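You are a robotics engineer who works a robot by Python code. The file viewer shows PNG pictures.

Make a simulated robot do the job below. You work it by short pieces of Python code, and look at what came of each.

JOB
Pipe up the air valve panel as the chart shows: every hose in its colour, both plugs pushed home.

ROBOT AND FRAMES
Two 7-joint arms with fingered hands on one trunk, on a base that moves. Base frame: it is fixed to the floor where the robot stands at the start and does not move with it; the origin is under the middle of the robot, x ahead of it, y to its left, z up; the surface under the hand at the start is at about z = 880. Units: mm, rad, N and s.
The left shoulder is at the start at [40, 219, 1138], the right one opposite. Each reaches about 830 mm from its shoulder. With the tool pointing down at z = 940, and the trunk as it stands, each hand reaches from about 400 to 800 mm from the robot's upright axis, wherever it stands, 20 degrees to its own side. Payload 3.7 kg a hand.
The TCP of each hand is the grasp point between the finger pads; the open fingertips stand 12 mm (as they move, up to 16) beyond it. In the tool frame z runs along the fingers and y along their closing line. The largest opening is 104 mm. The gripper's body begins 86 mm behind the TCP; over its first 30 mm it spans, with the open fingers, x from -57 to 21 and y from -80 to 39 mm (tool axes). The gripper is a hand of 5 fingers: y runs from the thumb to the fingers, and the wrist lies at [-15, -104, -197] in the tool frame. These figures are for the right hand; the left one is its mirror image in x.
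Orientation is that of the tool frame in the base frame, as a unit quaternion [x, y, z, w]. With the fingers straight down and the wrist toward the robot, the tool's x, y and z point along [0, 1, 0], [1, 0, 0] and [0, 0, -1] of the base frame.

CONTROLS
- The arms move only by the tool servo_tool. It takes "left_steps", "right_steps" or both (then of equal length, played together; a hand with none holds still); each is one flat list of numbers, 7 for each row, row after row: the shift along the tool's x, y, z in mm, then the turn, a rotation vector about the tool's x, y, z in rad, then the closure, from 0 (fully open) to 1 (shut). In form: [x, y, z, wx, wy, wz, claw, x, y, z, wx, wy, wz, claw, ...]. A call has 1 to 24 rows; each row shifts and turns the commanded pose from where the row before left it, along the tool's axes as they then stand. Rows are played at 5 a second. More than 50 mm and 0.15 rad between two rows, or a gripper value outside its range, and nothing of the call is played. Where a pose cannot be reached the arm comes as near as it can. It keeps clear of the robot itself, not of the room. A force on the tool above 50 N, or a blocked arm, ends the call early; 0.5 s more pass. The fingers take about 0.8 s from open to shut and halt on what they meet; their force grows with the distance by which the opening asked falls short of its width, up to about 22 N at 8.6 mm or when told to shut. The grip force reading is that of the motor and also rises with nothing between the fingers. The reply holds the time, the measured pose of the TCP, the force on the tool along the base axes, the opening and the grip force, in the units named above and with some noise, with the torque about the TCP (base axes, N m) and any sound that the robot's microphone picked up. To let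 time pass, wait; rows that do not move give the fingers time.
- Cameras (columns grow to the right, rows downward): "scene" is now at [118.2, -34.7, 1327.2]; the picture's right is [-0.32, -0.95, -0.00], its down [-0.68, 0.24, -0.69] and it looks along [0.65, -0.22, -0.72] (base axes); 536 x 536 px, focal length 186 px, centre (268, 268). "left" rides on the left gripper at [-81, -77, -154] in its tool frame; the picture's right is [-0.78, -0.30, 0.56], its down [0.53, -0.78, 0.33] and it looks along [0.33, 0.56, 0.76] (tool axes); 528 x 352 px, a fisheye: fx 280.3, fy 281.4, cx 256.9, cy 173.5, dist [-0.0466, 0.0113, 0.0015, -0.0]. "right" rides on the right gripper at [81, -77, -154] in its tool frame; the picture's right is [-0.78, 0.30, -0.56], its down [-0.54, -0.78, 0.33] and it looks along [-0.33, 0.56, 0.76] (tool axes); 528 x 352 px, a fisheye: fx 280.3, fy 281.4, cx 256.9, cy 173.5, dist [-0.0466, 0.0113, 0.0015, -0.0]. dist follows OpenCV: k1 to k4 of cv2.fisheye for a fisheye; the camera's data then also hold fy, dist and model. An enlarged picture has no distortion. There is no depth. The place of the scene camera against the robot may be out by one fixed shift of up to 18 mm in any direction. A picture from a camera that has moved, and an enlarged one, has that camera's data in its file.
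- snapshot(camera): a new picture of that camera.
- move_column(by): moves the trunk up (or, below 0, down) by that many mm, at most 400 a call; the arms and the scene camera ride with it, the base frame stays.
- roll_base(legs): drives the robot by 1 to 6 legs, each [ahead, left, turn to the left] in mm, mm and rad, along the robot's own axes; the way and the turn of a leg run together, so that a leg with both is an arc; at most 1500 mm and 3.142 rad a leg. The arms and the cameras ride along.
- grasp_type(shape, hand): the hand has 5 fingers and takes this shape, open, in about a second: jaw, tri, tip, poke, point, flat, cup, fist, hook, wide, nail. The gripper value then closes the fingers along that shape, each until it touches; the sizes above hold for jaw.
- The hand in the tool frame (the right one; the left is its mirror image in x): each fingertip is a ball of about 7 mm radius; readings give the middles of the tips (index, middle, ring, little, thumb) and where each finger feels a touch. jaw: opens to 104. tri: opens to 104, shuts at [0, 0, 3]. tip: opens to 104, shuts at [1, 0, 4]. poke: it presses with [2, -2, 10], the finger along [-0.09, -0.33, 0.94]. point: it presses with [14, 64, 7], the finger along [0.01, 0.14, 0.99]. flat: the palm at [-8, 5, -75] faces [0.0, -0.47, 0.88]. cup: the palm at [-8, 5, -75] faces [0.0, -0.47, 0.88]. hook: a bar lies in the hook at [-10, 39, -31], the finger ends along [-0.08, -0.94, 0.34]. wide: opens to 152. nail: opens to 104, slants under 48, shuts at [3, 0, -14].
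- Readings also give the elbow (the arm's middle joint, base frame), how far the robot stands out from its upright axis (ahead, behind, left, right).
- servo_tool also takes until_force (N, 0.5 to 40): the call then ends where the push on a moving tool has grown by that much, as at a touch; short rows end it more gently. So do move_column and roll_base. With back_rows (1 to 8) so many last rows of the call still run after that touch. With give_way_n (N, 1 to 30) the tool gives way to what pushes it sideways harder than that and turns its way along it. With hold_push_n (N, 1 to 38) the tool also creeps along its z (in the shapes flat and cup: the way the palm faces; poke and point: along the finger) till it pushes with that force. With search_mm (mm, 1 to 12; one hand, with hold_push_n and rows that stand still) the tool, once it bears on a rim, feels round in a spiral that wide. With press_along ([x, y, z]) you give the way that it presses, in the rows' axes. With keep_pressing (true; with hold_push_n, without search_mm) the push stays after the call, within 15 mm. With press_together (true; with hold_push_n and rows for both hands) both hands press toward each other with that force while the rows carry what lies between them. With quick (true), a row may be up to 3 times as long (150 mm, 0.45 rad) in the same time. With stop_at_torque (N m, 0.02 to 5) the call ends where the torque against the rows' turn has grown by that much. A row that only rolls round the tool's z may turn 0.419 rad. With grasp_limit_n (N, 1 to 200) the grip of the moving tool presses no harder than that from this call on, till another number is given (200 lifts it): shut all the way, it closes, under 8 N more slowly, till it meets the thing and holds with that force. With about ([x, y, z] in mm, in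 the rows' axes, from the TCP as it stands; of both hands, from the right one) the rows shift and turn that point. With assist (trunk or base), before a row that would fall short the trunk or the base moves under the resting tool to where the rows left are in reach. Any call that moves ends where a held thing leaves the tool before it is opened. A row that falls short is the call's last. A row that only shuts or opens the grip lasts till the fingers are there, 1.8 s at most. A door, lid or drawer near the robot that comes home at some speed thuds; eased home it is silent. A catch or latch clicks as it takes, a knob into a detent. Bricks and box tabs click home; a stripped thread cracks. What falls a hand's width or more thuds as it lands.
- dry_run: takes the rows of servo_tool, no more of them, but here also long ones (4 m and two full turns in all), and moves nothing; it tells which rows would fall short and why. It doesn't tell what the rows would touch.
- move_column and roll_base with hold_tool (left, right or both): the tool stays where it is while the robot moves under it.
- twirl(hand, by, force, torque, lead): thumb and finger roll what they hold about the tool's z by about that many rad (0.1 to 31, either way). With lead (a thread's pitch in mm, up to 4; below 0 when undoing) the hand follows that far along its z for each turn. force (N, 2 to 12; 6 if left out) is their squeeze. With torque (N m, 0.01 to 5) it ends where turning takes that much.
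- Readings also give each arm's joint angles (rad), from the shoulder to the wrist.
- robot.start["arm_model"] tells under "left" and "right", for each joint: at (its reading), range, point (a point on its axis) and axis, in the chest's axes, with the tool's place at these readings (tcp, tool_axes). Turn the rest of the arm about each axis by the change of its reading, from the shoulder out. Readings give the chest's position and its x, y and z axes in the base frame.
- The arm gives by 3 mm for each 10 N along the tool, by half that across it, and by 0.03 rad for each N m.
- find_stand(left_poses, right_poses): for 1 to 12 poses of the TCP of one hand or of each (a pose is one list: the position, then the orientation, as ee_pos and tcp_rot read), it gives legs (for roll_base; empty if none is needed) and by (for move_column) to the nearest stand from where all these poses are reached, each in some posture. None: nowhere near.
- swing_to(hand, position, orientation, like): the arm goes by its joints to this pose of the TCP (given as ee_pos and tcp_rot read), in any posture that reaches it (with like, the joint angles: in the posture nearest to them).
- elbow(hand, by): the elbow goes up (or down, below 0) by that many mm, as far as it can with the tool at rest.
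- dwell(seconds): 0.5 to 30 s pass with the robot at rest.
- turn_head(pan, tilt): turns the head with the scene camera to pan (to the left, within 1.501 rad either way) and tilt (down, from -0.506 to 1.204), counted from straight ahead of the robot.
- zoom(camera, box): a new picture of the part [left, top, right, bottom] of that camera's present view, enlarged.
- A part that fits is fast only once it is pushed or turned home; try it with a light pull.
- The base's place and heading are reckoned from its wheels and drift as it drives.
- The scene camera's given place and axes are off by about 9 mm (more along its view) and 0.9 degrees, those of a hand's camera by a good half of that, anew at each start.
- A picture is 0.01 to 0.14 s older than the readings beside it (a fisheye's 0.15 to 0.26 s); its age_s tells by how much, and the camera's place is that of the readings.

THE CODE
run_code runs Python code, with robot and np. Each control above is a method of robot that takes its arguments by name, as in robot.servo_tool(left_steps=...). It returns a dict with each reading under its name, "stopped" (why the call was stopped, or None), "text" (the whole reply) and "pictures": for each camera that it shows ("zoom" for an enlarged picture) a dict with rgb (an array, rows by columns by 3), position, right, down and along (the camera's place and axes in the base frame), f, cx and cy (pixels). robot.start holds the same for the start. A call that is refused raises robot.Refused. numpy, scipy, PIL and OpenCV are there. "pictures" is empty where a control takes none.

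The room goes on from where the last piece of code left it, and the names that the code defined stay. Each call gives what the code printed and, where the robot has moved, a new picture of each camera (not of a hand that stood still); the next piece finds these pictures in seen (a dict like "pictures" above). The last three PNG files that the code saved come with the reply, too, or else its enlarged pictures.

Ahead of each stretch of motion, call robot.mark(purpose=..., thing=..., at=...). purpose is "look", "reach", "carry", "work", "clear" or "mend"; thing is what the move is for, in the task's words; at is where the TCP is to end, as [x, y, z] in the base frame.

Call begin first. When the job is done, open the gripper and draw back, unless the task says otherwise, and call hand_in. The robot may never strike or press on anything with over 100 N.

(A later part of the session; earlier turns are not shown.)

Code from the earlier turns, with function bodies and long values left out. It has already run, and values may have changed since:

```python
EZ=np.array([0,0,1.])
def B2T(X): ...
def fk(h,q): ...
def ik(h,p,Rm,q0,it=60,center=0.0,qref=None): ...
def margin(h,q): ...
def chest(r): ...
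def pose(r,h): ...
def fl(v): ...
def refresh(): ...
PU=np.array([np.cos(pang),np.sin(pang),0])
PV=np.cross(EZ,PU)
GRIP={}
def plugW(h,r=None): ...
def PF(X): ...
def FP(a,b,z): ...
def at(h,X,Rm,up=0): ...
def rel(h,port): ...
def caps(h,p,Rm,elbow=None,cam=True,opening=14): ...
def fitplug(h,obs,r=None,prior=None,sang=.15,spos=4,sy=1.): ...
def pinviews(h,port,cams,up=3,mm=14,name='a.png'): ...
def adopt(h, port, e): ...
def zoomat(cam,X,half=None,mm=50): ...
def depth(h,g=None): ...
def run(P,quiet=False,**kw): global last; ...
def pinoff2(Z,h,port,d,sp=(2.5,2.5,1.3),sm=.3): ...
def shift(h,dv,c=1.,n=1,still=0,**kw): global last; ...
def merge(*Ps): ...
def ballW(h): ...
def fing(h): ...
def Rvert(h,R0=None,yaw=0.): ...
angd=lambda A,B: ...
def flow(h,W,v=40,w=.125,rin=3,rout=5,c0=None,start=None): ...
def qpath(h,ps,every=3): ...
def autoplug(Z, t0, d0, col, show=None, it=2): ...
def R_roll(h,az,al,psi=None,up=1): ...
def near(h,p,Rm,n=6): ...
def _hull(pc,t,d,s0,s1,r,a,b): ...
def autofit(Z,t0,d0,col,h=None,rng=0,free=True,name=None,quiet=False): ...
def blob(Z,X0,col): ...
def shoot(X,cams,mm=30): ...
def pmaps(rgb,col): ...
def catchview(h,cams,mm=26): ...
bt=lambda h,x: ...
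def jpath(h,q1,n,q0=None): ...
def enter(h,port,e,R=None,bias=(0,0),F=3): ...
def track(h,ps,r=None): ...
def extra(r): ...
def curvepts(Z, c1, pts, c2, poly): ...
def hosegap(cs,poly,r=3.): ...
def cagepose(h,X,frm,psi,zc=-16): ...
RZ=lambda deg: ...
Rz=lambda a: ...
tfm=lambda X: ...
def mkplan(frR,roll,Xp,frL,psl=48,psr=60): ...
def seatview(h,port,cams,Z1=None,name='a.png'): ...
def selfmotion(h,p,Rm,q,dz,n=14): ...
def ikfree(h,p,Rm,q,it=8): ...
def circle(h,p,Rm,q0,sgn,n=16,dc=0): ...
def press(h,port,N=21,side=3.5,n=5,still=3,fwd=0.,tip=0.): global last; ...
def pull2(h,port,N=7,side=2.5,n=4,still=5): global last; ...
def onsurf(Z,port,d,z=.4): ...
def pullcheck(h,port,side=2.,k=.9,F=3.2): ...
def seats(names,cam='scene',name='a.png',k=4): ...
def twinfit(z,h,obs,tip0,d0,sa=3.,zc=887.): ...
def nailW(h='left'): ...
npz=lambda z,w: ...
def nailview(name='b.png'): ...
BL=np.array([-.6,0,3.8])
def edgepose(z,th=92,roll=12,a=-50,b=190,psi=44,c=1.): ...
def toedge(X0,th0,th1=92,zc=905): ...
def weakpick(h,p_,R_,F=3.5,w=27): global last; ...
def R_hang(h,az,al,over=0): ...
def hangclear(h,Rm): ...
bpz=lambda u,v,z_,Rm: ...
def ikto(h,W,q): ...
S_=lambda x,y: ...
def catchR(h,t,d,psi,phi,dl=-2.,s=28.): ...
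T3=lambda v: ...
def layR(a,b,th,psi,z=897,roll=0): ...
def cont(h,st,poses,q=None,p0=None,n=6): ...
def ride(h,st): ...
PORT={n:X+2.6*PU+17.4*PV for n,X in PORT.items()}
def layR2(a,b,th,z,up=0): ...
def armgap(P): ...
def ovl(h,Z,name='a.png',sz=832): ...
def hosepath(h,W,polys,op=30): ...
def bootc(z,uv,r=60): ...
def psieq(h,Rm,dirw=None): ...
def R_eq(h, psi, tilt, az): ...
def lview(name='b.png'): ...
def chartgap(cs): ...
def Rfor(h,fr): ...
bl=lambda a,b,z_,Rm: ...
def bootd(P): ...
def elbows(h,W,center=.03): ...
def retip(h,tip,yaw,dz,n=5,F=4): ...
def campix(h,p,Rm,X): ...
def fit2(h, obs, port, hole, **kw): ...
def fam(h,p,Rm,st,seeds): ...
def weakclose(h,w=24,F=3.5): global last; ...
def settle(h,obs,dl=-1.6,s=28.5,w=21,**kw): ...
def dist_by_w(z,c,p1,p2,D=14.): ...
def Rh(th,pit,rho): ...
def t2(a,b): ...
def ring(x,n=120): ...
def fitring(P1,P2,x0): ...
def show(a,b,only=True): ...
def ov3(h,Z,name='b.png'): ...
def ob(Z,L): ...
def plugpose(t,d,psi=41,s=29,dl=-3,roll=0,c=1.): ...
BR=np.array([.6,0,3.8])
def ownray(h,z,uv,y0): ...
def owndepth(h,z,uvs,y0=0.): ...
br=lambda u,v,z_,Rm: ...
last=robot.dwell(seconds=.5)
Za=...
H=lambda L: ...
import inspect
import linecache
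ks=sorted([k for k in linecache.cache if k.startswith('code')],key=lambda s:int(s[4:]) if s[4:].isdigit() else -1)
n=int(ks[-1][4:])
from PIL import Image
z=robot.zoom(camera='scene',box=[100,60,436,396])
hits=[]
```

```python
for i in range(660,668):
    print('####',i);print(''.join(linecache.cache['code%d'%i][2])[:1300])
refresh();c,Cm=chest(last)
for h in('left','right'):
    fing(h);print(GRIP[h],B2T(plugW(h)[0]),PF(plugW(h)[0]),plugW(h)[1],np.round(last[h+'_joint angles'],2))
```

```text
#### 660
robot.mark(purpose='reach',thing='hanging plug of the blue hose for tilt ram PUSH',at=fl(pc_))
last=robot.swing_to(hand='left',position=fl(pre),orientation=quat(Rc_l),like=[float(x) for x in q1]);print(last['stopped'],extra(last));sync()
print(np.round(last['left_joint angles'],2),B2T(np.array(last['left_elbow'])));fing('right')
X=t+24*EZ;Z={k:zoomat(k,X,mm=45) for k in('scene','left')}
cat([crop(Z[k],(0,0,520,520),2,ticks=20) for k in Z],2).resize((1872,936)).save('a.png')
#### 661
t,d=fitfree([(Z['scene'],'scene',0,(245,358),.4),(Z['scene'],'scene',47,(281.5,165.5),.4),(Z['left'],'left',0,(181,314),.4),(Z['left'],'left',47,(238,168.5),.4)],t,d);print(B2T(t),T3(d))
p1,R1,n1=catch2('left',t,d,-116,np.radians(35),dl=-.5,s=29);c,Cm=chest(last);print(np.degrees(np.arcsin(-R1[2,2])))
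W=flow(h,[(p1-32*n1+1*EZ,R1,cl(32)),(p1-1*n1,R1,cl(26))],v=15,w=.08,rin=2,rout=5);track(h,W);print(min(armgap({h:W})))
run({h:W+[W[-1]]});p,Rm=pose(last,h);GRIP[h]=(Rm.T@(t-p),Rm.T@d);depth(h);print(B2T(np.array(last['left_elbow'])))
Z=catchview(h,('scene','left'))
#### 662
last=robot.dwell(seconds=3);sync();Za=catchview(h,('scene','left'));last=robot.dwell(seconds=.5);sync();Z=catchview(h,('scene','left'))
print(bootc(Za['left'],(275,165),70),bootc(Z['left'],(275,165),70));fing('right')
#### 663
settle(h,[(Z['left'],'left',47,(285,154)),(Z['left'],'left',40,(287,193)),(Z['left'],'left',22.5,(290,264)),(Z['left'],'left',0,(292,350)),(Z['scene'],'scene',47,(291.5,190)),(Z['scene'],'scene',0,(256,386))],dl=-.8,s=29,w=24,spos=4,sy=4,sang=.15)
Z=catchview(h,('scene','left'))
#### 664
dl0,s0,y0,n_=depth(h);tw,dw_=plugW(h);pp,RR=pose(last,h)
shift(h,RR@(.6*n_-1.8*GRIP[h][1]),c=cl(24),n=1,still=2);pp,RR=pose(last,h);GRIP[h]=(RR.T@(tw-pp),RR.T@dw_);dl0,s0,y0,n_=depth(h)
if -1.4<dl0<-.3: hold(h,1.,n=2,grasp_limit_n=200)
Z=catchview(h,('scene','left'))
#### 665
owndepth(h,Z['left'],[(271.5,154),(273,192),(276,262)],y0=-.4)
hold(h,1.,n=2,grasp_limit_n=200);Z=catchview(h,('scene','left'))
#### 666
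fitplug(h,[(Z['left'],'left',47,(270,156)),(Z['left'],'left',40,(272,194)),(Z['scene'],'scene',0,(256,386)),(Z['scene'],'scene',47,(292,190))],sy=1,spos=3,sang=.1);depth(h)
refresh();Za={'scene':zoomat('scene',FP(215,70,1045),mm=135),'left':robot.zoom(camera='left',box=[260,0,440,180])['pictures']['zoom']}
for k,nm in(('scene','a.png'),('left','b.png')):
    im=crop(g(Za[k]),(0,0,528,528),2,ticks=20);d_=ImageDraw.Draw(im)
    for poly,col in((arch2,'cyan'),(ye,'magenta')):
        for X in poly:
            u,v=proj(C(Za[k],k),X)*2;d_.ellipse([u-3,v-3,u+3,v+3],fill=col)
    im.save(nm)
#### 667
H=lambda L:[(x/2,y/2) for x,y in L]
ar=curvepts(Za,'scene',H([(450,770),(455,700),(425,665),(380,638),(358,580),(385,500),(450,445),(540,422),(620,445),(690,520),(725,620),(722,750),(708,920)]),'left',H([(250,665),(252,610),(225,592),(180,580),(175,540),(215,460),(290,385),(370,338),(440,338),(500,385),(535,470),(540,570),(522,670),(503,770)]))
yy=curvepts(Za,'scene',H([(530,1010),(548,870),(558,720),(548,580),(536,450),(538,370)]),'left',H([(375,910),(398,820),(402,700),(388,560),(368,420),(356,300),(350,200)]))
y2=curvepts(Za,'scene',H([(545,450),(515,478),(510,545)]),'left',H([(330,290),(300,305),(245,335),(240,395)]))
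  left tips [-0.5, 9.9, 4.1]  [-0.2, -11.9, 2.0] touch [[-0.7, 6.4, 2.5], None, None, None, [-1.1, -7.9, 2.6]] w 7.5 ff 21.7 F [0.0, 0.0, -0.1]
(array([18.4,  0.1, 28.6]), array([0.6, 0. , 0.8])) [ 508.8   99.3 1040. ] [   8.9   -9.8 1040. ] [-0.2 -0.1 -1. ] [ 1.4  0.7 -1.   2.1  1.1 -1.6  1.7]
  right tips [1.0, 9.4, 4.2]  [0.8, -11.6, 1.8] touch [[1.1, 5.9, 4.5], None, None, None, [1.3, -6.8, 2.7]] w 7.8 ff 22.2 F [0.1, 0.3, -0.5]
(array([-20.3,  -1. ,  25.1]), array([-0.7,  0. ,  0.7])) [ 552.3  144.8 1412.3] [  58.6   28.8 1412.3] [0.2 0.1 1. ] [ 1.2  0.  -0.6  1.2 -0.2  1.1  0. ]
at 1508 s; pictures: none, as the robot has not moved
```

```python
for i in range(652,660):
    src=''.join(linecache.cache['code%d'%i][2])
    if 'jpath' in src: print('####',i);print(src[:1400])
A2=np.array([FP(*x) for x in [(207,82,935),(204,78,972),(203,80,995),(193,83,1008),(175,80,1025),(152,67,1058),(157,67,1078),(194,58,1094),(216,53,1084),(228,30,1055),(228,12,1015),(227,0,935)]])
YE=np.array([FP(*x) for x in [(166,0,935),(167,4,1008),(179,21,1037),(185,38,1064),(189,54,1090),(199,67,1102),(220,85,1110),(265,125,1031),(280,149,1005),(302,167,965),(302.5,167.5,935)]])
M1A=np.array([FP(*x) for x in [(70,82,935),(70,80,985),(76,62,1020),(86,20,1020),(93,0,985),(93,0,935)]])
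st=chest(last);c,Cm=st
for frm in(-95,-102,-110,-118):
    Rm=Rfor('left',frm);p,_,_=at('left',PORT['PUSH2'],Rm,-14)
    q,e,er=ik('left',Cm.T@(p-c),Cm.T@Rm,np.array(last['left_joint angles']),it=80,center=.03)
    el=c+Cm@fk('left',q)[2][3];cs=caps('left',p,Rm,elbow=el)
    print(frm,np.round(q,2),'e %.1f m %.2f'%(e,margin('left',q)),B2T(el).round(),'gaps',[round(hosegap(cs,x)) for x in(A2,YE,M1A)],'chart',round(chartgap(cs)),'cam',PF(p+Rm@np.array([-81,-77,-154])).round())
for frm in(15,22,30):
    Rm=Rfor('right',frm);p,_,_=at('right',PORT['A1'],Rm,-14)
    q,e,er=ik('right',Cm.T@(p-c),Cm.T@Rm,np.array([1.1,.45,-1.25,2.05,.4,-1.47,2.15]),it=80,center=.03)
    el=c+Cm@fk('right',q)[2][3];cs=caps('right',p,Rm,elbow=el)
    print(frm,np.round(q,2),'e %.1f m %.2f'%(e,margin('right',q)),B2T(el).round(),'gaps',[round(hosegap(cs,x)) for x in(A2,YE,M1A)],'cam',PF(p+Rm@np.array([81,-77,-154])).round())
```

```text
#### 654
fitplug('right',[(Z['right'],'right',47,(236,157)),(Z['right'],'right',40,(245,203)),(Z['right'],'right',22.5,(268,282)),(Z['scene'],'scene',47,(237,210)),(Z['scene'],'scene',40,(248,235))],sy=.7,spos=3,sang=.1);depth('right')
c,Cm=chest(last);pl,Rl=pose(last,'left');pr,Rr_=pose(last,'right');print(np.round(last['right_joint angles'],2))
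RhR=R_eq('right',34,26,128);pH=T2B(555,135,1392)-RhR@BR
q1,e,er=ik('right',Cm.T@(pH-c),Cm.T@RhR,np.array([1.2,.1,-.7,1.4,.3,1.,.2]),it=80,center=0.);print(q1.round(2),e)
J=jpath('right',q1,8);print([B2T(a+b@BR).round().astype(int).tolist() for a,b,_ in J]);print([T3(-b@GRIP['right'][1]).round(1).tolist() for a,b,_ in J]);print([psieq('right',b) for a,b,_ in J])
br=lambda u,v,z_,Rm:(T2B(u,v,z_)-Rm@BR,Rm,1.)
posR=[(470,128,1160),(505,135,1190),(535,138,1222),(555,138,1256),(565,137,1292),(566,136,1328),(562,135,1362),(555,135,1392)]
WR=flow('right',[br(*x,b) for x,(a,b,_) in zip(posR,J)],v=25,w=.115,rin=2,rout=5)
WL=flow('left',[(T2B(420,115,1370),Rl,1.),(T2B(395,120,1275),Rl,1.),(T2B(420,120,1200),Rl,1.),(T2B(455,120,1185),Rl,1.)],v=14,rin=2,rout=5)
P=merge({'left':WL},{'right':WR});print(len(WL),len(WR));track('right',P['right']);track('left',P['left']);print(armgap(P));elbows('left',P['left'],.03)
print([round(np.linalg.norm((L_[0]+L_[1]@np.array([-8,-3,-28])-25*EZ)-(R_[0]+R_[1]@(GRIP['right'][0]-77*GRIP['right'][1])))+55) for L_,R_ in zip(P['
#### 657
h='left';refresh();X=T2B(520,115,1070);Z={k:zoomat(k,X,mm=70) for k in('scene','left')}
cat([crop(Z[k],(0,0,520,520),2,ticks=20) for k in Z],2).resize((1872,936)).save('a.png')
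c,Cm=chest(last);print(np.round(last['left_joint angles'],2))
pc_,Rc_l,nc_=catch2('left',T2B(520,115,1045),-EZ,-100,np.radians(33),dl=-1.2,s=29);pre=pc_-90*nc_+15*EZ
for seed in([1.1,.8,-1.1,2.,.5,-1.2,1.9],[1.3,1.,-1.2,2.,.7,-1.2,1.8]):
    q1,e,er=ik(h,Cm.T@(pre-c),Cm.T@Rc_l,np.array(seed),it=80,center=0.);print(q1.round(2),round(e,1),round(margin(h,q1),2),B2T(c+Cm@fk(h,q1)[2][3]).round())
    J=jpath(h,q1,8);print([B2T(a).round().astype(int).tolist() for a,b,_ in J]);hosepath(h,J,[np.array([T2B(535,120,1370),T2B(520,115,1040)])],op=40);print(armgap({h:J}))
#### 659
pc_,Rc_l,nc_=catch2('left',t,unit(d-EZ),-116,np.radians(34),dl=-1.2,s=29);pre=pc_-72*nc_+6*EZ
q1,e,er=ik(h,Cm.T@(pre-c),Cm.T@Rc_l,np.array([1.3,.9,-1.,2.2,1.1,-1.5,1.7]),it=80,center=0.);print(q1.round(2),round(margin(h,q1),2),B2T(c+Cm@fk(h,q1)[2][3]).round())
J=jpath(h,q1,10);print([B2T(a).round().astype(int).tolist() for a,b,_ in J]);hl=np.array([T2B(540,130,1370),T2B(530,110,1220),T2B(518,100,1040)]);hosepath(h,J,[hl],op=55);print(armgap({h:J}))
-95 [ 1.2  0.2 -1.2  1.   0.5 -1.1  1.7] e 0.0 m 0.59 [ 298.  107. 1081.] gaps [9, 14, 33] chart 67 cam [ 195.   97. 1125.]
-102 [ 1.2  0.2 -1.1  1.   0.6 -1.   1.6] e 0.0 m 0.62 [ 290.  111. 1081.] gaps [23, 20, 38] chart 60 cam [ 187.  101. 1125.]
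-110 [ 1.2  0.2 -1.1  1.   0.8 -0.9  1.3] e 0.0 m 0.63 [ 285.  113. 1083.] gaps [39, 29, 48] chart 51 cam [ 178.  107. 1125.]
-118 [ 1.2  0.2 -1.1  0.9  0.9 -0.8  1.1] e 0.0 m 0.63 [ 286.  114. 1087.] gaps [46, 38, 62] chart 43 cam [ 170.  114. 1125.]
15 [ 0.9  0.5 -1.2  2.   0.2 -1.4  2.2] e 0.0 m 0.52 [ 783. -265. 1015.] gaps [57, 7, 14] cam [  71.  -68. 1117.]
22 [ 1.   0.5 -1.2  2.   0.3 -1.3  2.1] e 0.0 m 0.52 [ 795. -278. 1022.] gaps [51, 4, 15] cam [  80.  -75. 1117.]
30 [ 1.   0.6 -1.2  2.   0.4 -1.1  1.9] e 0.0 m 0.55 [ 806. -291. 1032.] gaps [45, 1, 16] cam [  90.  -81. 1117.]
at 1508 s; pictures: none, as the robot has not moved
```

```python
RRf=Rfor('right',18);RLf=Rfor('left',-114)
pE=at('right',FP(122,0,930.5),RRf,130)[0]
q1,e,er=ik('right',Cm.T@(pE-c),Cm.T@RRf,np.array([1.1,.45,-1.25,2.05,.4,-1.47,2.15]),it=80,center=.0);print(q1.round(2),e)
J=jpath('right',q1,8)
for a,b,_ in J: 
    d_=-b@GRIP['right'][1];print(PF(a+b@BR).round(),'boot dir',np.round([d_@PU,d_@PV,d_[2]],2),psieq('right',b),'tool z',np.round([b[:,2]@PU,b[:,2]@PV,b[2,2]],2),'cam',PF(a+b@np.array([81,-77,-154])).round())
print(PF(ballW('right')),BR,BL)
```

```text
[ 1.3  0.5 -1.1  2.   0.6 -1.6  2.1] 1.8619047498129916e-06
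[  60.   56. 1395.] boot dir [-0.3 -0.5 -0.8] (49, 0.83) tool z [-0.3  0.8  0.5] cam [  87.  -10. 1215.]
[  67.   83. 1388.] boot dir [-0.4 -0.7 -0.6] (57, 0.56) tool z [-0.2  0.9  0.3] cam [  66.  -39. 1238.]
[  72.  103. 1365.] boot dir [-0.5 -0.9 -0.2] (71, 0.19) tool z [-0.3  1.   0.1] cam [  48.  -61. 1264.]
[  76.  113. 1325.] boot dir [-0.5 -0.9  0.2] (-134, 0.23) tool z [-0.3  0.9 -0.2] cam [  36.  -73. 1289.]
[  81.  111. 1273.] boot dir [-0.4 -0.7  0.6] (-125, 0.59) tool z [-0.3  0.9 -0.3] cam [  33.  -73. 1305.]
[  89.   93. 1212.] boot dir [-0.2 -0.5  0.8] (-125, 0.85) tool z [-0.3  0.8 -0.5] cam [  38.  -68. 1305.]
[ 103.   57. 1149.] boot dir [-0.1 -0.2  1. ] (-128, 0.98) tool z [-0.3  0.7 -0.6] cam [  50.  -64. 1289.]
[ 123.    1. 1090.] boot dir [ 0. -0.  1.] (-136, 1.0) tool z [-0.2  0.7 -0.7] cam [  67.  -71. 1261.]
[  51.8   24.7 1383.5] [0.6 0.  3.8] [-0.6  0.   3.8]
at 1508 s; pictures: none, as the robot has not moved
```

```python
brf=lambda a,b,z_,Rm:(FP(a,b,z_)-Rm@BR,Rm,1.)
posR=[(56,36,1372),(62,44,1345),(70,46,1306),(80,42,1262),(90,30,1215),(100,16,1168),(110,4,1125),(120,-4,1085)]
WpR=[brf(*x,b) for x,(a,b,_) in zip(posR,J)]+[at('right',PORT['A1']-4*PV,RRf,95)]
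WR=flow('right',WpR,v=30,w=.115,rin=2,rout=5)
Rl0=pose(last,'left')[1]
WpL=[at('left',FP(14,35,1050),Rl0),at('left',FP(30,95,1055),Rl0),at('left',FP(70,140,1050),RLf),at('left',FP(130,160,1035),RLf),at('left',FP(195,166,1005),RLf),at('left',PORT['PUSH2'],RLf,40)]
WL=flow('left',WpL,v=14,rin=3,rout=6)
P=merge({'left':WL},{'right':WR});print(len(WL),len(WR));track('right',P['right']);track('left',P['left']);print(armgap(P));print(bootd(P));elbows('left',P['left'],.0)
hosepath('left',P['left'][::2],[A2,YE,M1A],op=14);hosepath('right',P['right'][::2],[A2,YE,M1A],op=14)
```

```text
30 33
  track right end [ 0.86  0.24 -0.7   2.06  0.25 -1.73  1.69] min margin 0.19 maxerr 0.0 elbow over table z 9999
  track left end [ 1.35  0.26 -1.16  0.99  0.94 -0.93  1.22] min margin 0.37 maxerr 0.0 elbow over table z 1118
[44, 43, 44, 46, 50, 48, 40, 36, 32, 25, 24, 29, 35, 41, 42, 42, 41, 43, 47, 54, 63, 72, 82, 89, 91, 94, 98, 102, 105, 108, 111, 113, 114]
[283, 280, 276, 271, 268, 264, 261, 259, 259, 258, 258, 259, 261, 262, 263, 264, 266, 268, 270, 271, 272, 273, 274, 275, 276, 276, 276, 276, 275, 272, 268, 265, 264]
[[ 144  137  138  142  134  142  177  214  245  270  283]
 [ 144  144  145  145  143  141  143  141  135  127  122]
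 [1134 1137 1141 1143 1130 1117 1118 1121 1119 1114 1110]]
[[ 135  128  120  113  110  108  105   97   87   79   73   66   60   60
    55   52   52]
 [ 147  148  149  148  147  145  141  132  121  110  100   86   71   59
    52   47   46]
 [  72   70   68   65   68   73   76   81   86   94  101  103  108  107
    98   92   90]
 [1089 1093 1096 1101 1104 1102 1092 1082 1079 1080 1077 1068 1056 1042
  1028 1019 1015]]
[[ 101  115  126  137  151  164  168  171  161  141  122  101   82   69
    64   59   57]
 [ 103  115  126  136  149  162  166  171  160  140  122  105   87   74
    63   45   35]
 [ 140  137  146  160  181  189  196  196  187  173  150  127  105   87
    70   51   44]
 [1027 1014 1004  996  988  982  976  968  958  947  938  934  934  942
   949  938  932]]
at 1508 s; pictures: none, as the robot has not moved
```

```python
posR=[(56,38,1368),(62,48,1338),(70,52,1298),(80,50,1254),(90,42,1207),(100,30,1160),(110,18,1117),(119,8,1078)]
WpR=[brf(*x,b) for x,(a,b,_) in zip(posR,J)]+[at('right',PORT['A1']+2*PV,RRf,85)]
WR=flow('right',WpR,v=30,w=.115,rin=2,rout=5)
WpL=[at('left',FP(12,35,1055),Rl0),at('left',FP(26,95,1065),Rl0),at('left',FP(68,138,1062),RLf),at('left',FP(130,156,1045),RLf),at('left',FP(192,164,1012),RLf),at('left',PORT['PUSH2'],RLf,40)]
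WL=flow('left',WpL,v=14,rin=3,rout=6)
P=merge({'left':WL},{'right':WR});print(len(WL),len(WR));track('right',P['right']);print(min(armgap(P)));print(bootd(P))
if min(armgap(P))>15:
    robot.mark(purpose='carry',thing='blue hose for A1-PUSH2',at=fl(P['left'][-1][0]))
    run(P);fing('left');fing('right');print(B2T(np.array(last['left_elbow'])),B2T(np.array(last['right_elbow'])),np.round(last['right_joint angles'],2));refresh()
    z=zoomat('scene',FP(170,80,1040),mm=170);Image.fromarray(z['rgb']).resize((1000,1000),Image.LANCZOS).save('a.png')
```

```text
30 33
  track right end [ 0.82  0.21 -0.69  2.04  0.21 -1.7   1.66] min margin 0.22 maxerr 0.0 elbow over table z 9999
24
[283, 278, 271, 264, 258, 253, 247, 244, 241, 240, 240, 241, 242, 243, 243, 243, 244, 246, 248, 249, 251, 253, 255, 256, 258, 259, 260, 261, 260, 260, 258, 257, 256]
   left err [-1.2 -0.7  0.7] rot 0.005
   right err [-1.6  4.   2. ] rot 0.007
  left tips [-0.5, 9.9, 4.1]  [-1.2, -12.0, 2.2] touch [[-1.6, 5.6, 3.8], None, None, None, [-0.3, -7.3, 3.6]] w 7.0 ff 22.0 F [-0.9, 0.0, -0.4]
  right tips [1.0, 9.4, 4.2]  [0.8, -12.1, 1.9] touch [[0.4, 5.3, 3.6], None, None, None, [0.7, -6.8, 2.4]] w 7.9 ff 22.0 F [0.5, -0.1, -0.4]
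[ 285.4  119.5 1107.2] [ 748.1 -231.5 1004.2] [ 0.9  0.3 -0.8  2.   0.3 -1.7  1.8]
at 1517 s; pictures: scene, right, left, a.png
```

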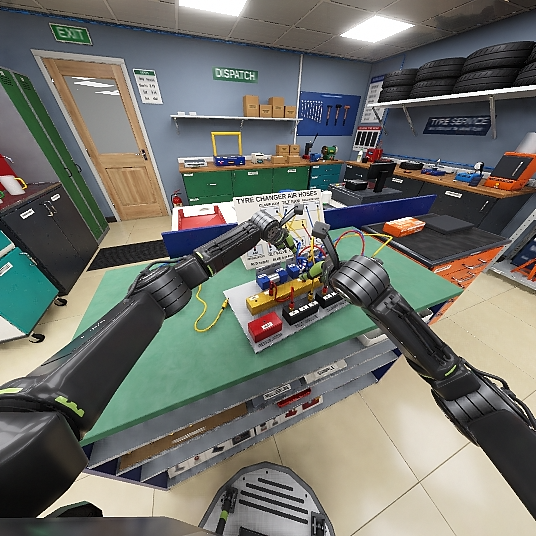

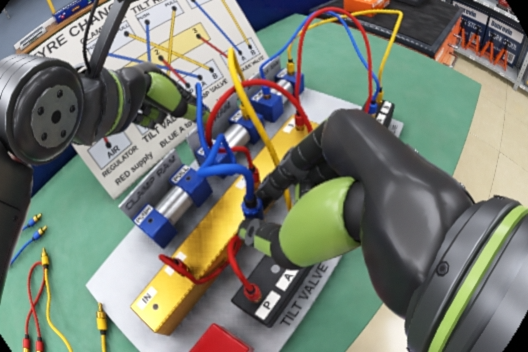

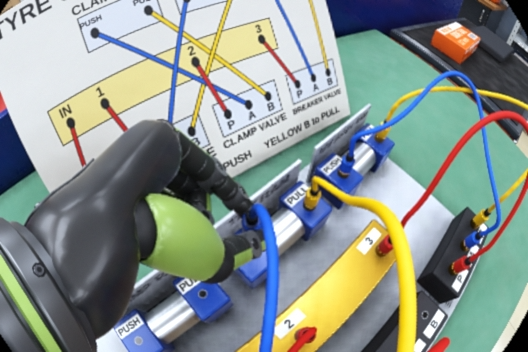

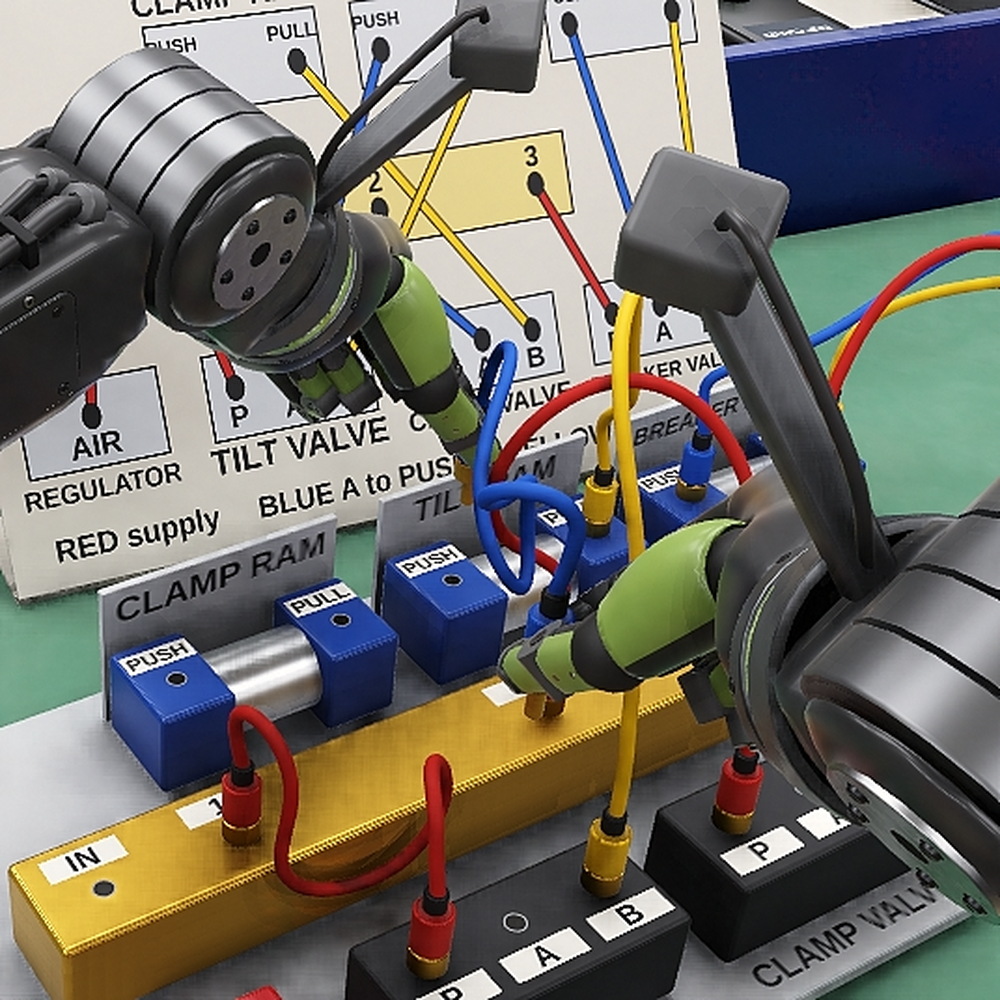

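```python
h='left';X=plugW(h)[0]-25*plugW(h)[1];Zl={k:zoomat(k,X,mm=34) for k in('scene','right','left')};ov3(h,Zl,'a.png');depth(h);rel(h,'PUSH2')
h='right';X=plugW(h)[0]-25*plugW(h)[1];Zr={k:zoomat(k,X,mm=34) for k in('scene','right')};ov3(h,Zr,'b.png');depth(h);rel(h,'A1')
```

```text
left depth offset -1.3 (+ is outward), grip 31.2 from tip, y -0.6
   left PUSH2 pin [-1.1 -0.6 40.7] tilt 0.2 0.2 F [-0.9 -0.1 -0.4]
   right depth offset -0.3 (+ is outward), grip 29.8 from tip, y -1.3
   right A1 pin [-1.7  6.2 87. ] tilt -0.1 0.4 F [ 0.5 -0.1 -0.4]
at 1517 s; pictures: a.png, b.png
```

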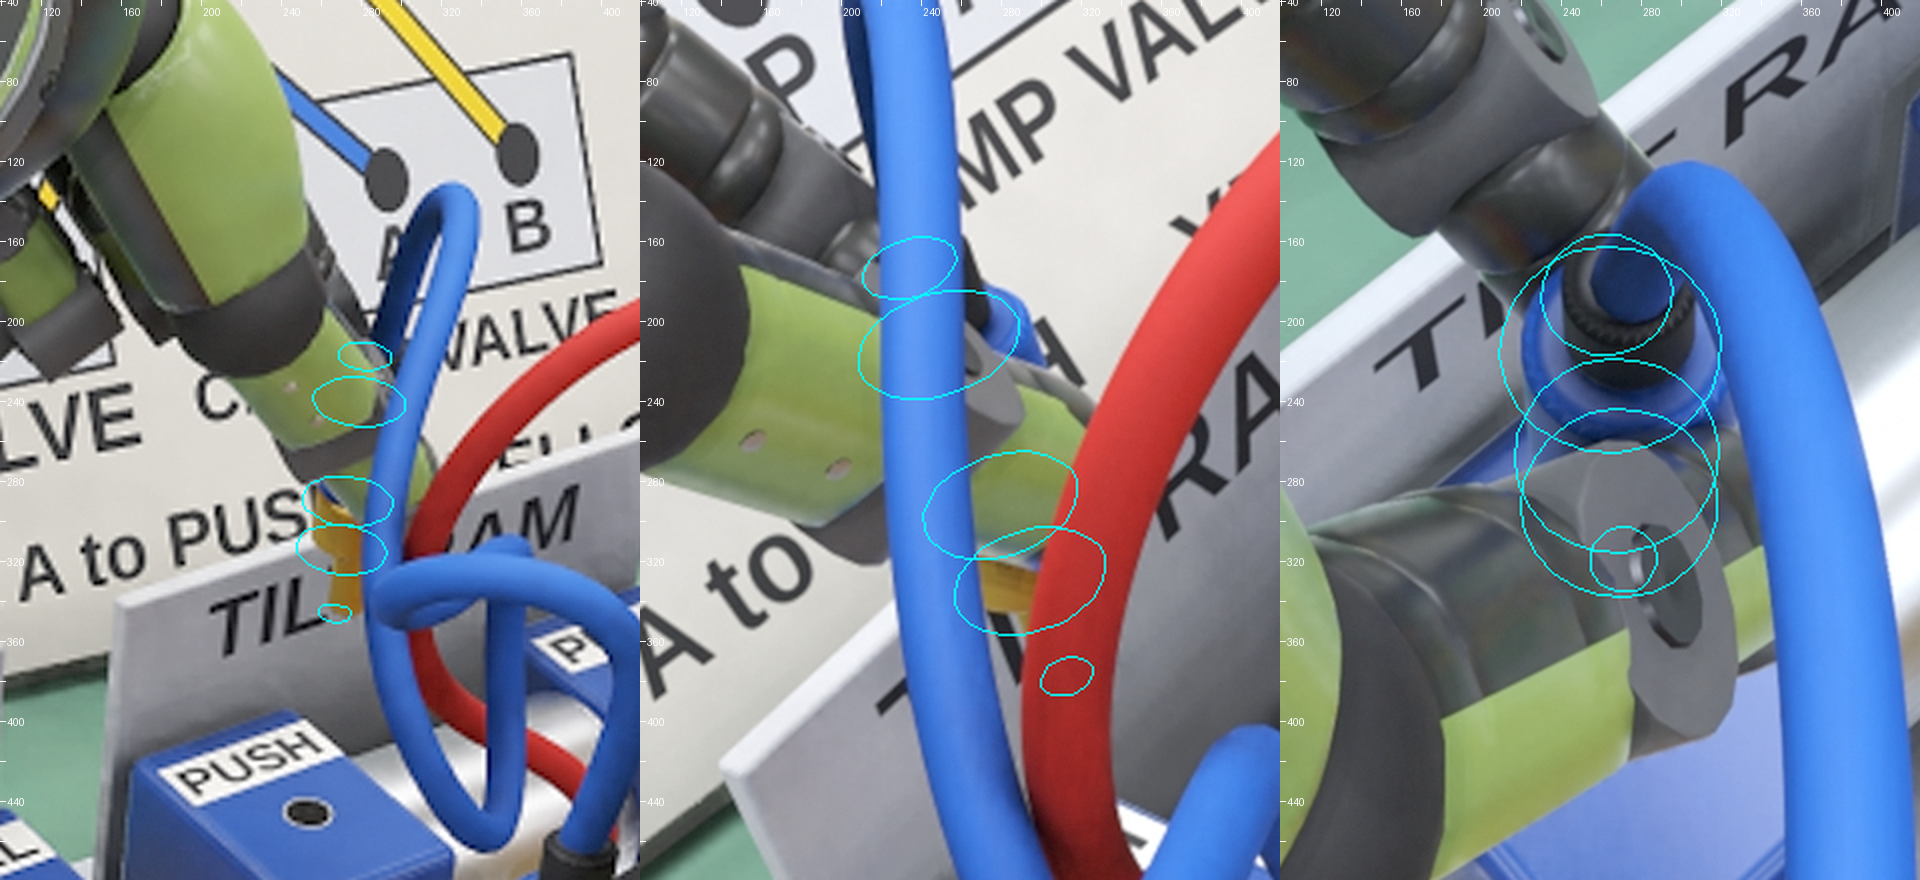

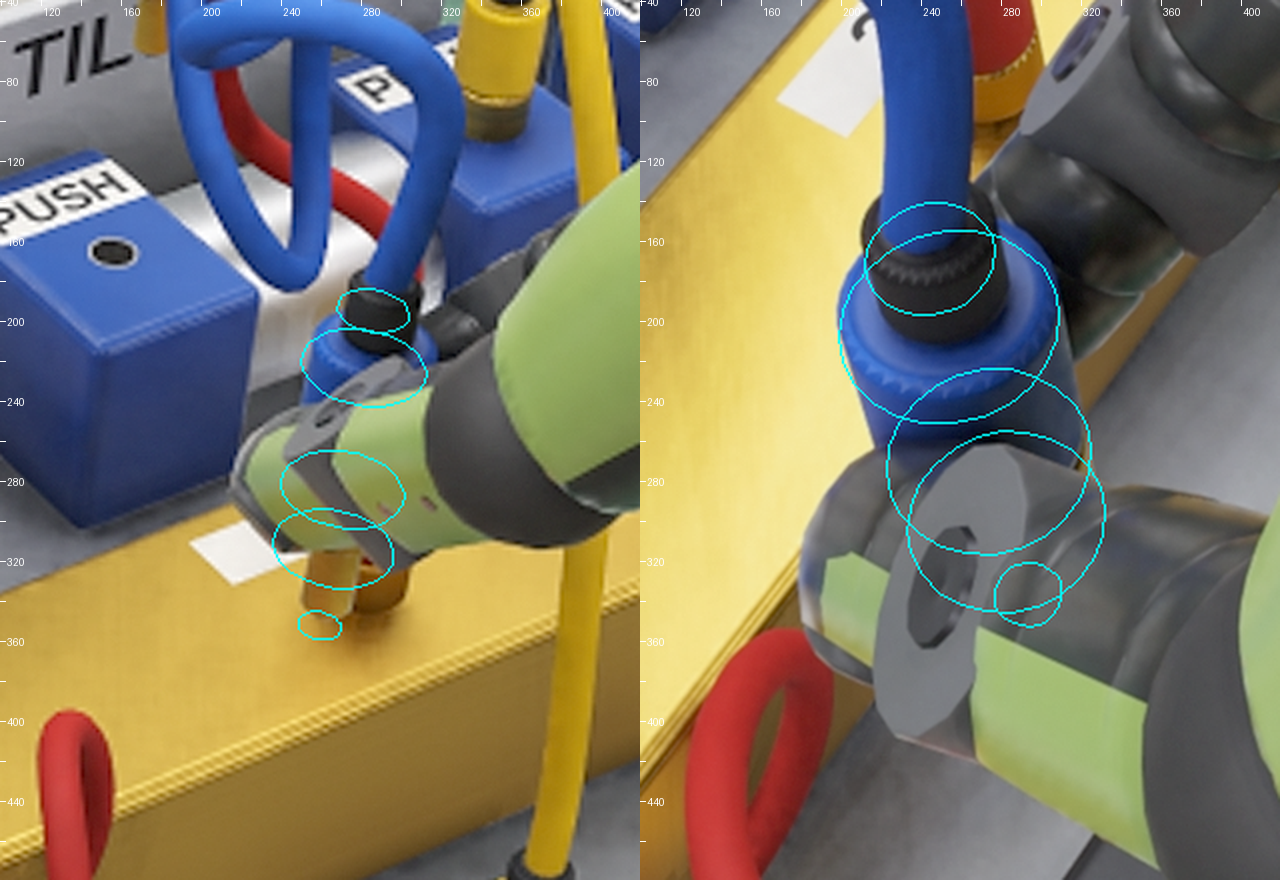

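```python
fitplug('left',[(Zl['scene'],'scene',0,(273,342)),(Zl['left'],'left',47,(274,180)),(Zl['left'],'left',40,(274,212))],sy=1.,spos=3,sang=.1);depth('left')
fitplug('right',[(Zr['right'],'right',47,(244,157)),(Zr['right'],'right',40,(253,194)),(Zr['scene'],'scene',0,(264,341)),(Zr['scene'],'scene',47,(287,184))],sy=1.,spos=3,sang=.1);depth('right')
RLf=Rvert('left');RRf=Rvert('right')
PL=flow('left',[at('left',PORT['PUSH2'],RLf,4.5)],v=12,rin=1,rout=4);PRa=flow('right',[at('right',PORT['A1'],RRf,45)],v=12,rin=1,rout=3)
P=merge({'left':PL},{'right':PRa});hosepath('right',P['right'],[A2,YE,M1A],op=14);print(bootd(P))
robot.mark(purpose='carry',thing='blue hose for A1-PUSH2',at=fl(P['left'][-1][0]))
run(P);fing('left');fing('right');rel('left','PUSH2')
Zp=pinviews('left','PUSH2',('scene','right'),up=4)
```

```text
left tip [16.1  0.3 28.4] centre [-0.7 -0.9  3.6] y0 -0.9 psi 34.2 side 2.3 res/sigma [-0.   0.1 -0.1  0.4  0.  -0.5]
   left depth offset 0.0 (+ is outward), grip 29.7 from tip, y -0.9
right tip [-18.2   0.   22.9] centre [ 2.6 -1.1  1.3] y0 -1.0 psi 44.0 side 2.1 res/sigma [-0.4  0.1 -0.4 -0.8 -0.   0.1  0.2  0.5]
   right depth offset -0.3 (+ is outward), grip 26.8 from tip, y -1.0
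[[ 50  56  62  61  60  60]
 [ 27  22  17  12  10  10]
 [ 31  27  24  21  19  19]
 [956 951 946 942 940 939]]
[253, 255, 256, 256, 257, 257]
   left err [ 0.5 -0.1  0.8] rot 0.008
   right err [ 0.8 -0.3 -1.4] rot 0.004
  left tips [-0.5, 9.9, 4.1]  [-1.2, -12.0, 2.2] touch [[-1.4, 6.3, 4.1], None, None, None, [-1.5, -6.4, 2.5]] w 7.0 ff 22.3 F [-0.8, 0.4, -1.1]
  right tips [1.0, 9.4, 4.2]  [0.8, -12.1, 1.9] touch [[1.2, 5.8, 3.6], None, None, None, [1.2, -7.2, 1.9]] w 7.9 ff 21.7 F [0.4, -0.1, -0.1]
   left PUSH2 pin [ 0.7 -0.3  5.3] tilt 0.3 -0.3 F [-0.8  0.4 -1.1]
at 1519 s; pictures: scene, right, left, a.png
```

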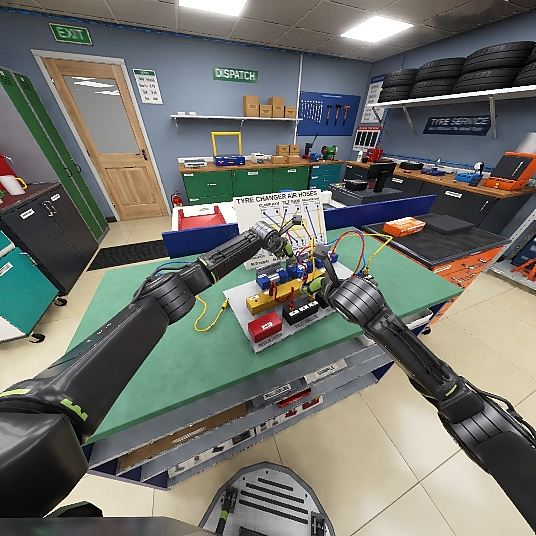

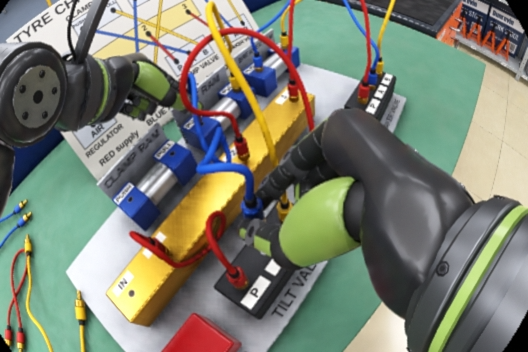

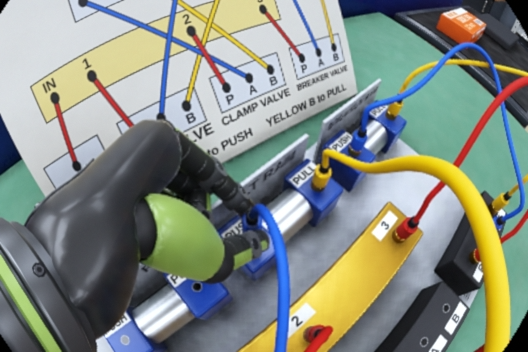

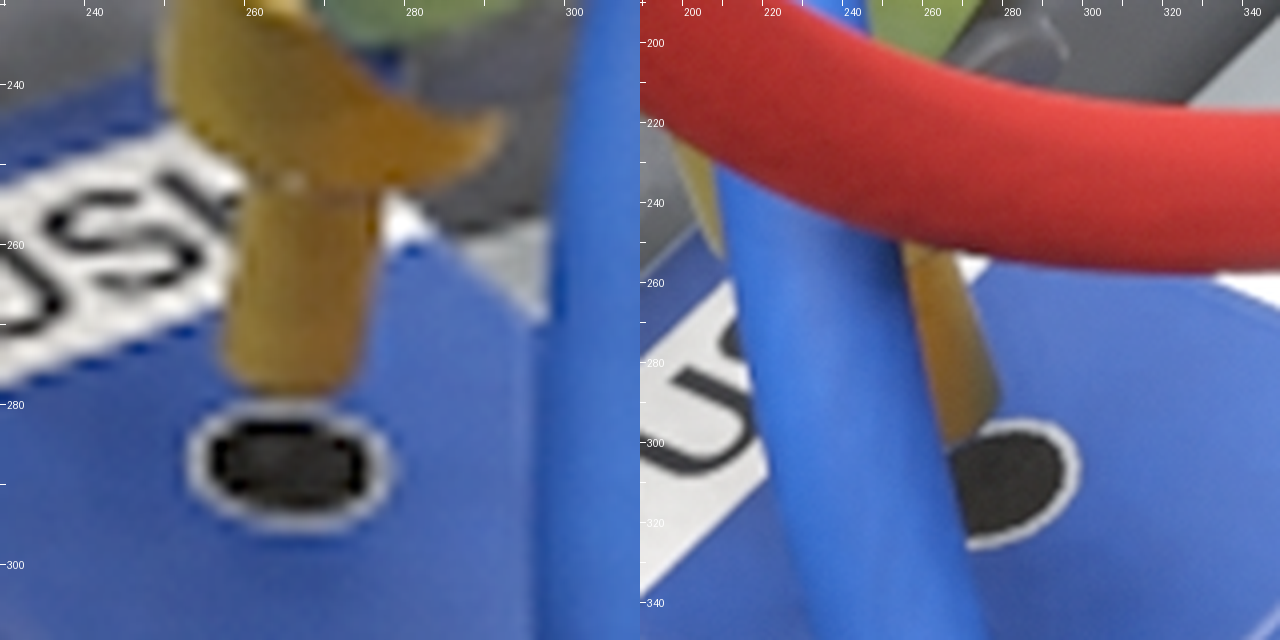

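```python
h='left';e=pinoff2(Zp,h,'PUSH2',{'scene':((265.6,274.3),(265.5,287.7)),'right':((265.5,290.5),(278,310))})
X=plugW(h)[0]-25*plugW(h)[1];Zl={k:zoomat(k,X,mm=34) for k in('scene','right','left')};ov3(h,Zl,'b.png')
```

```text
pin offset [-1.  -0.3  5.3] model [ 0.7 -0.3  5.3] res/sig [-0.7 -0.  -0.1 -0.2  0.1  0.2 -0.3] sd [0.8 1.  1. ]
at 1519 s; pictures: b.png
```

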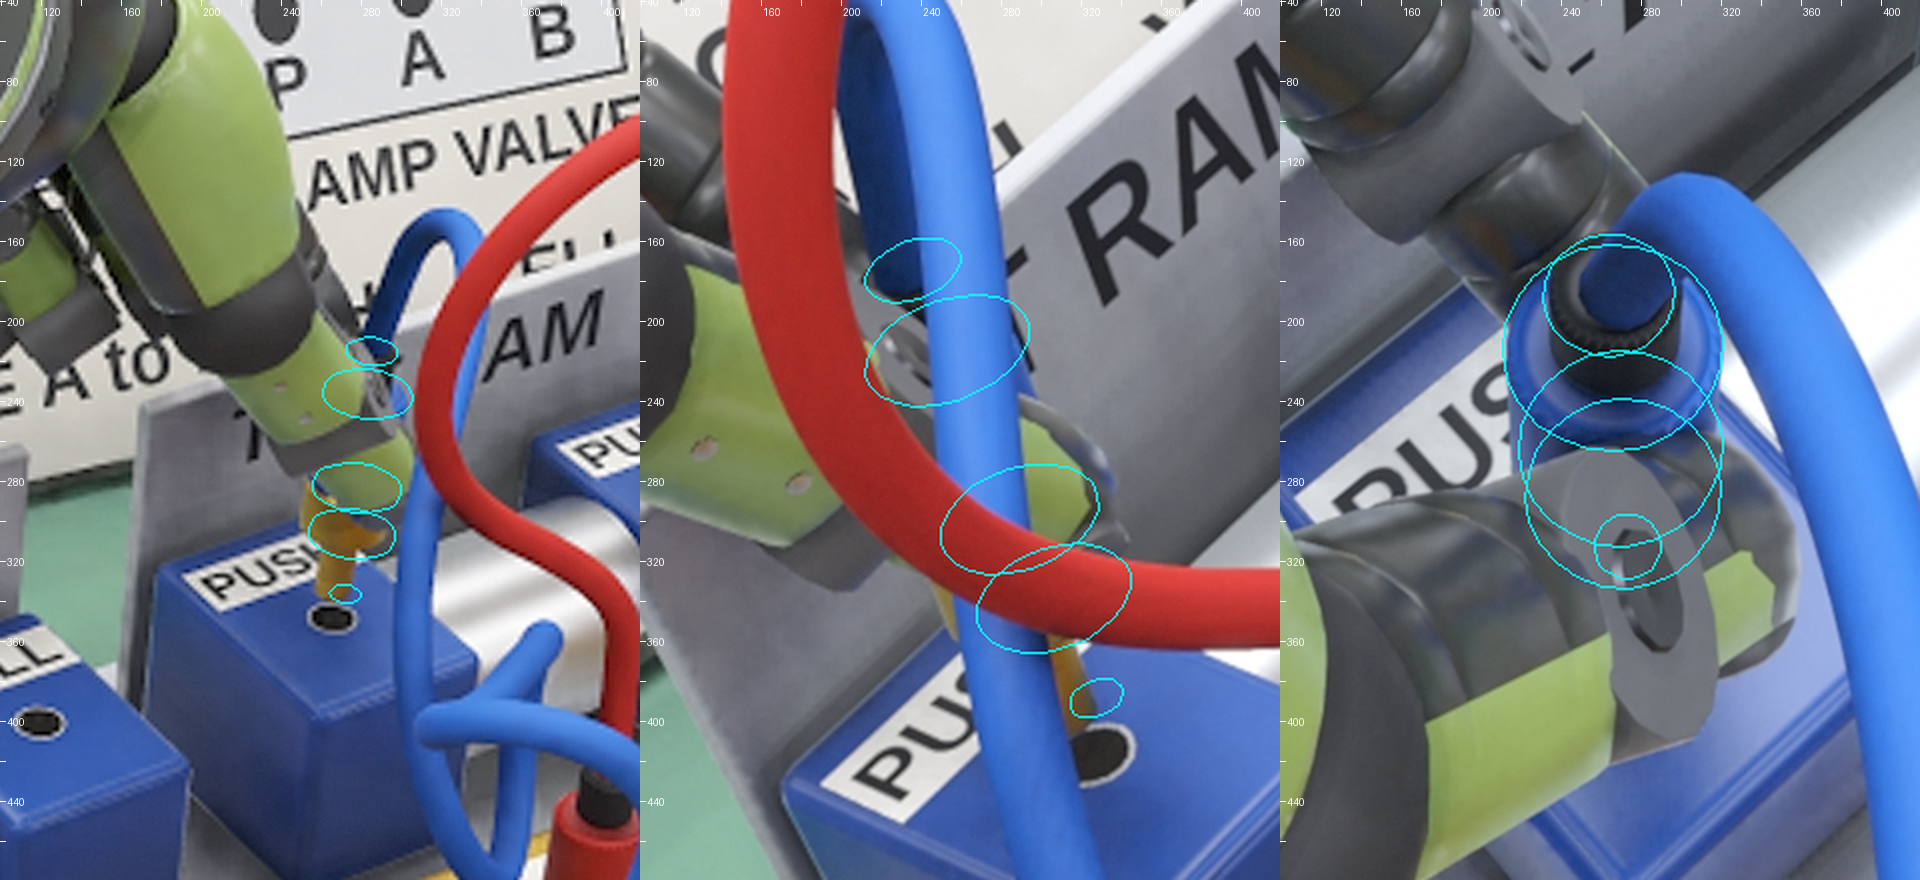

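```python
e2=enter('left','PUSH2',e);Zp=pinviews('left','PUSH2',('scene','right'),up=0)
```

```text
left PUSH2 pin [0.3 0.7 2.1] tilt 0.2 -0.3 F [ 0.5 -0.5  0.3]
  >> ["stopped in row 3 (left hand): the force on the tool changed by as much as was asked; the commanded pose now lies on the row's line, as far along as the tool got"]
   left PUSH2 pin [-0.6  0.2 -0.6] tilt 0.3 -0.3 F [-0.   0.4  0.6]
  left tips [-0.5, 9.9, 4.1]  [-1.7, -12.2, 2.2] touch [[-0.4, 6.3, 4.4], None, None, None, [-0.9, -7.2, 3.3]] w 7.7 ff 22.1 F [0.0, 0.4, 0.6]
  thumb moved [-0.5 -0.2  0. ]
at 1522 s; pictures: scene, left, a.png
```

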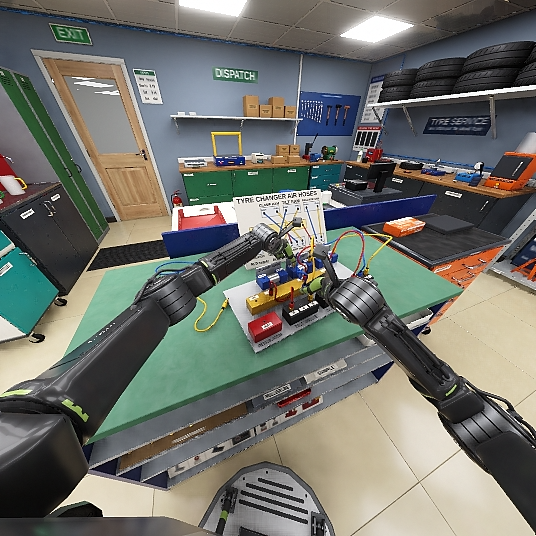

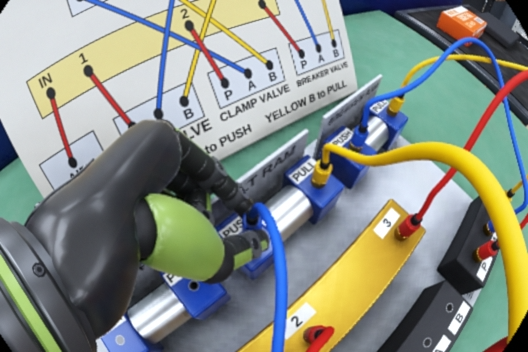

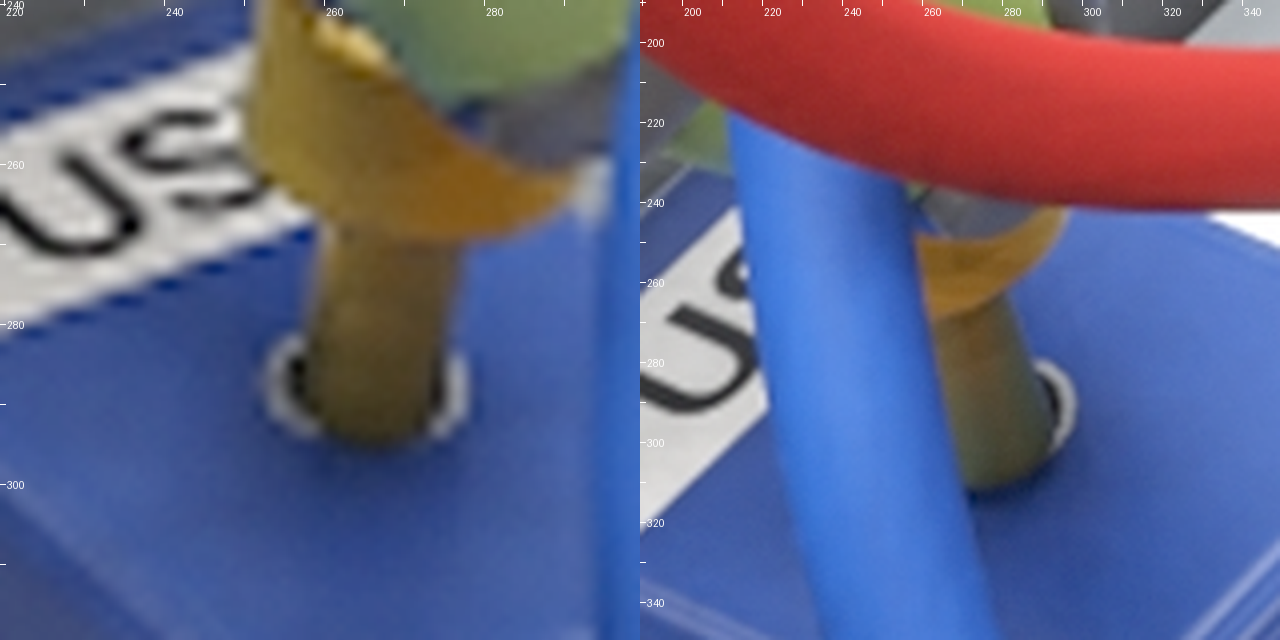

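```python
adopt(h,'PUSH2',np.array([-.8,-1.2,0.]))
e=pinoff2(Zp,h,'PUSH2',{'scene':((264.8,290.6),(264.5,287.6)),'right':((277.5,299.5),(278,294.5))},sp=(3,3,.3))
adopt(h,'PUSH2',e)
shift(h,-e[0]*PU-e[1]*PV+.2*EZ,n=2,still=1);rel(h,'PUSH2')
shift(h,-9*EZ,n=4,until_force=3);rel(h,'PUSH2');fing(h);Zp=pinviews('left','PUSH2',('scene','right'),up=0)
```

```text
pin offset [-1.5 -1.8  0. ] model [-0.8 -1.2  0. ] res/sig [-0.2 -0.2  0.  -0.5 -0.5  0.7  0.3] sd [0.3 0.4 0.3]
   left PUSH2 pin [ 0.1  1.4 -1. ] tilt 0.2 -0.3 F [0. 0. 0.]
  >> ["stopped in row 4 (left hand): the force on the tool changed by as much as was asked; the commanded pose now lies on the row's line, as far along as the tool got"]
   left PUSH2 pin [ 1.6  0.2 -3. ] tilt 0.2 -0.3 F [-0.8 -1.1 -1.1]
  left tips [-0.5, 9.9, 4.1]  [-0.2, -12.3, 2.7] touch [[-0.5, 6.3, 3.5], None, None, None, [-1.3, -7.2, 3.2]] w 7.7 ff 21.6 F [-0.9, -1.0, -1.1]
at 1524 s; pictures: scene, left, a.png
```

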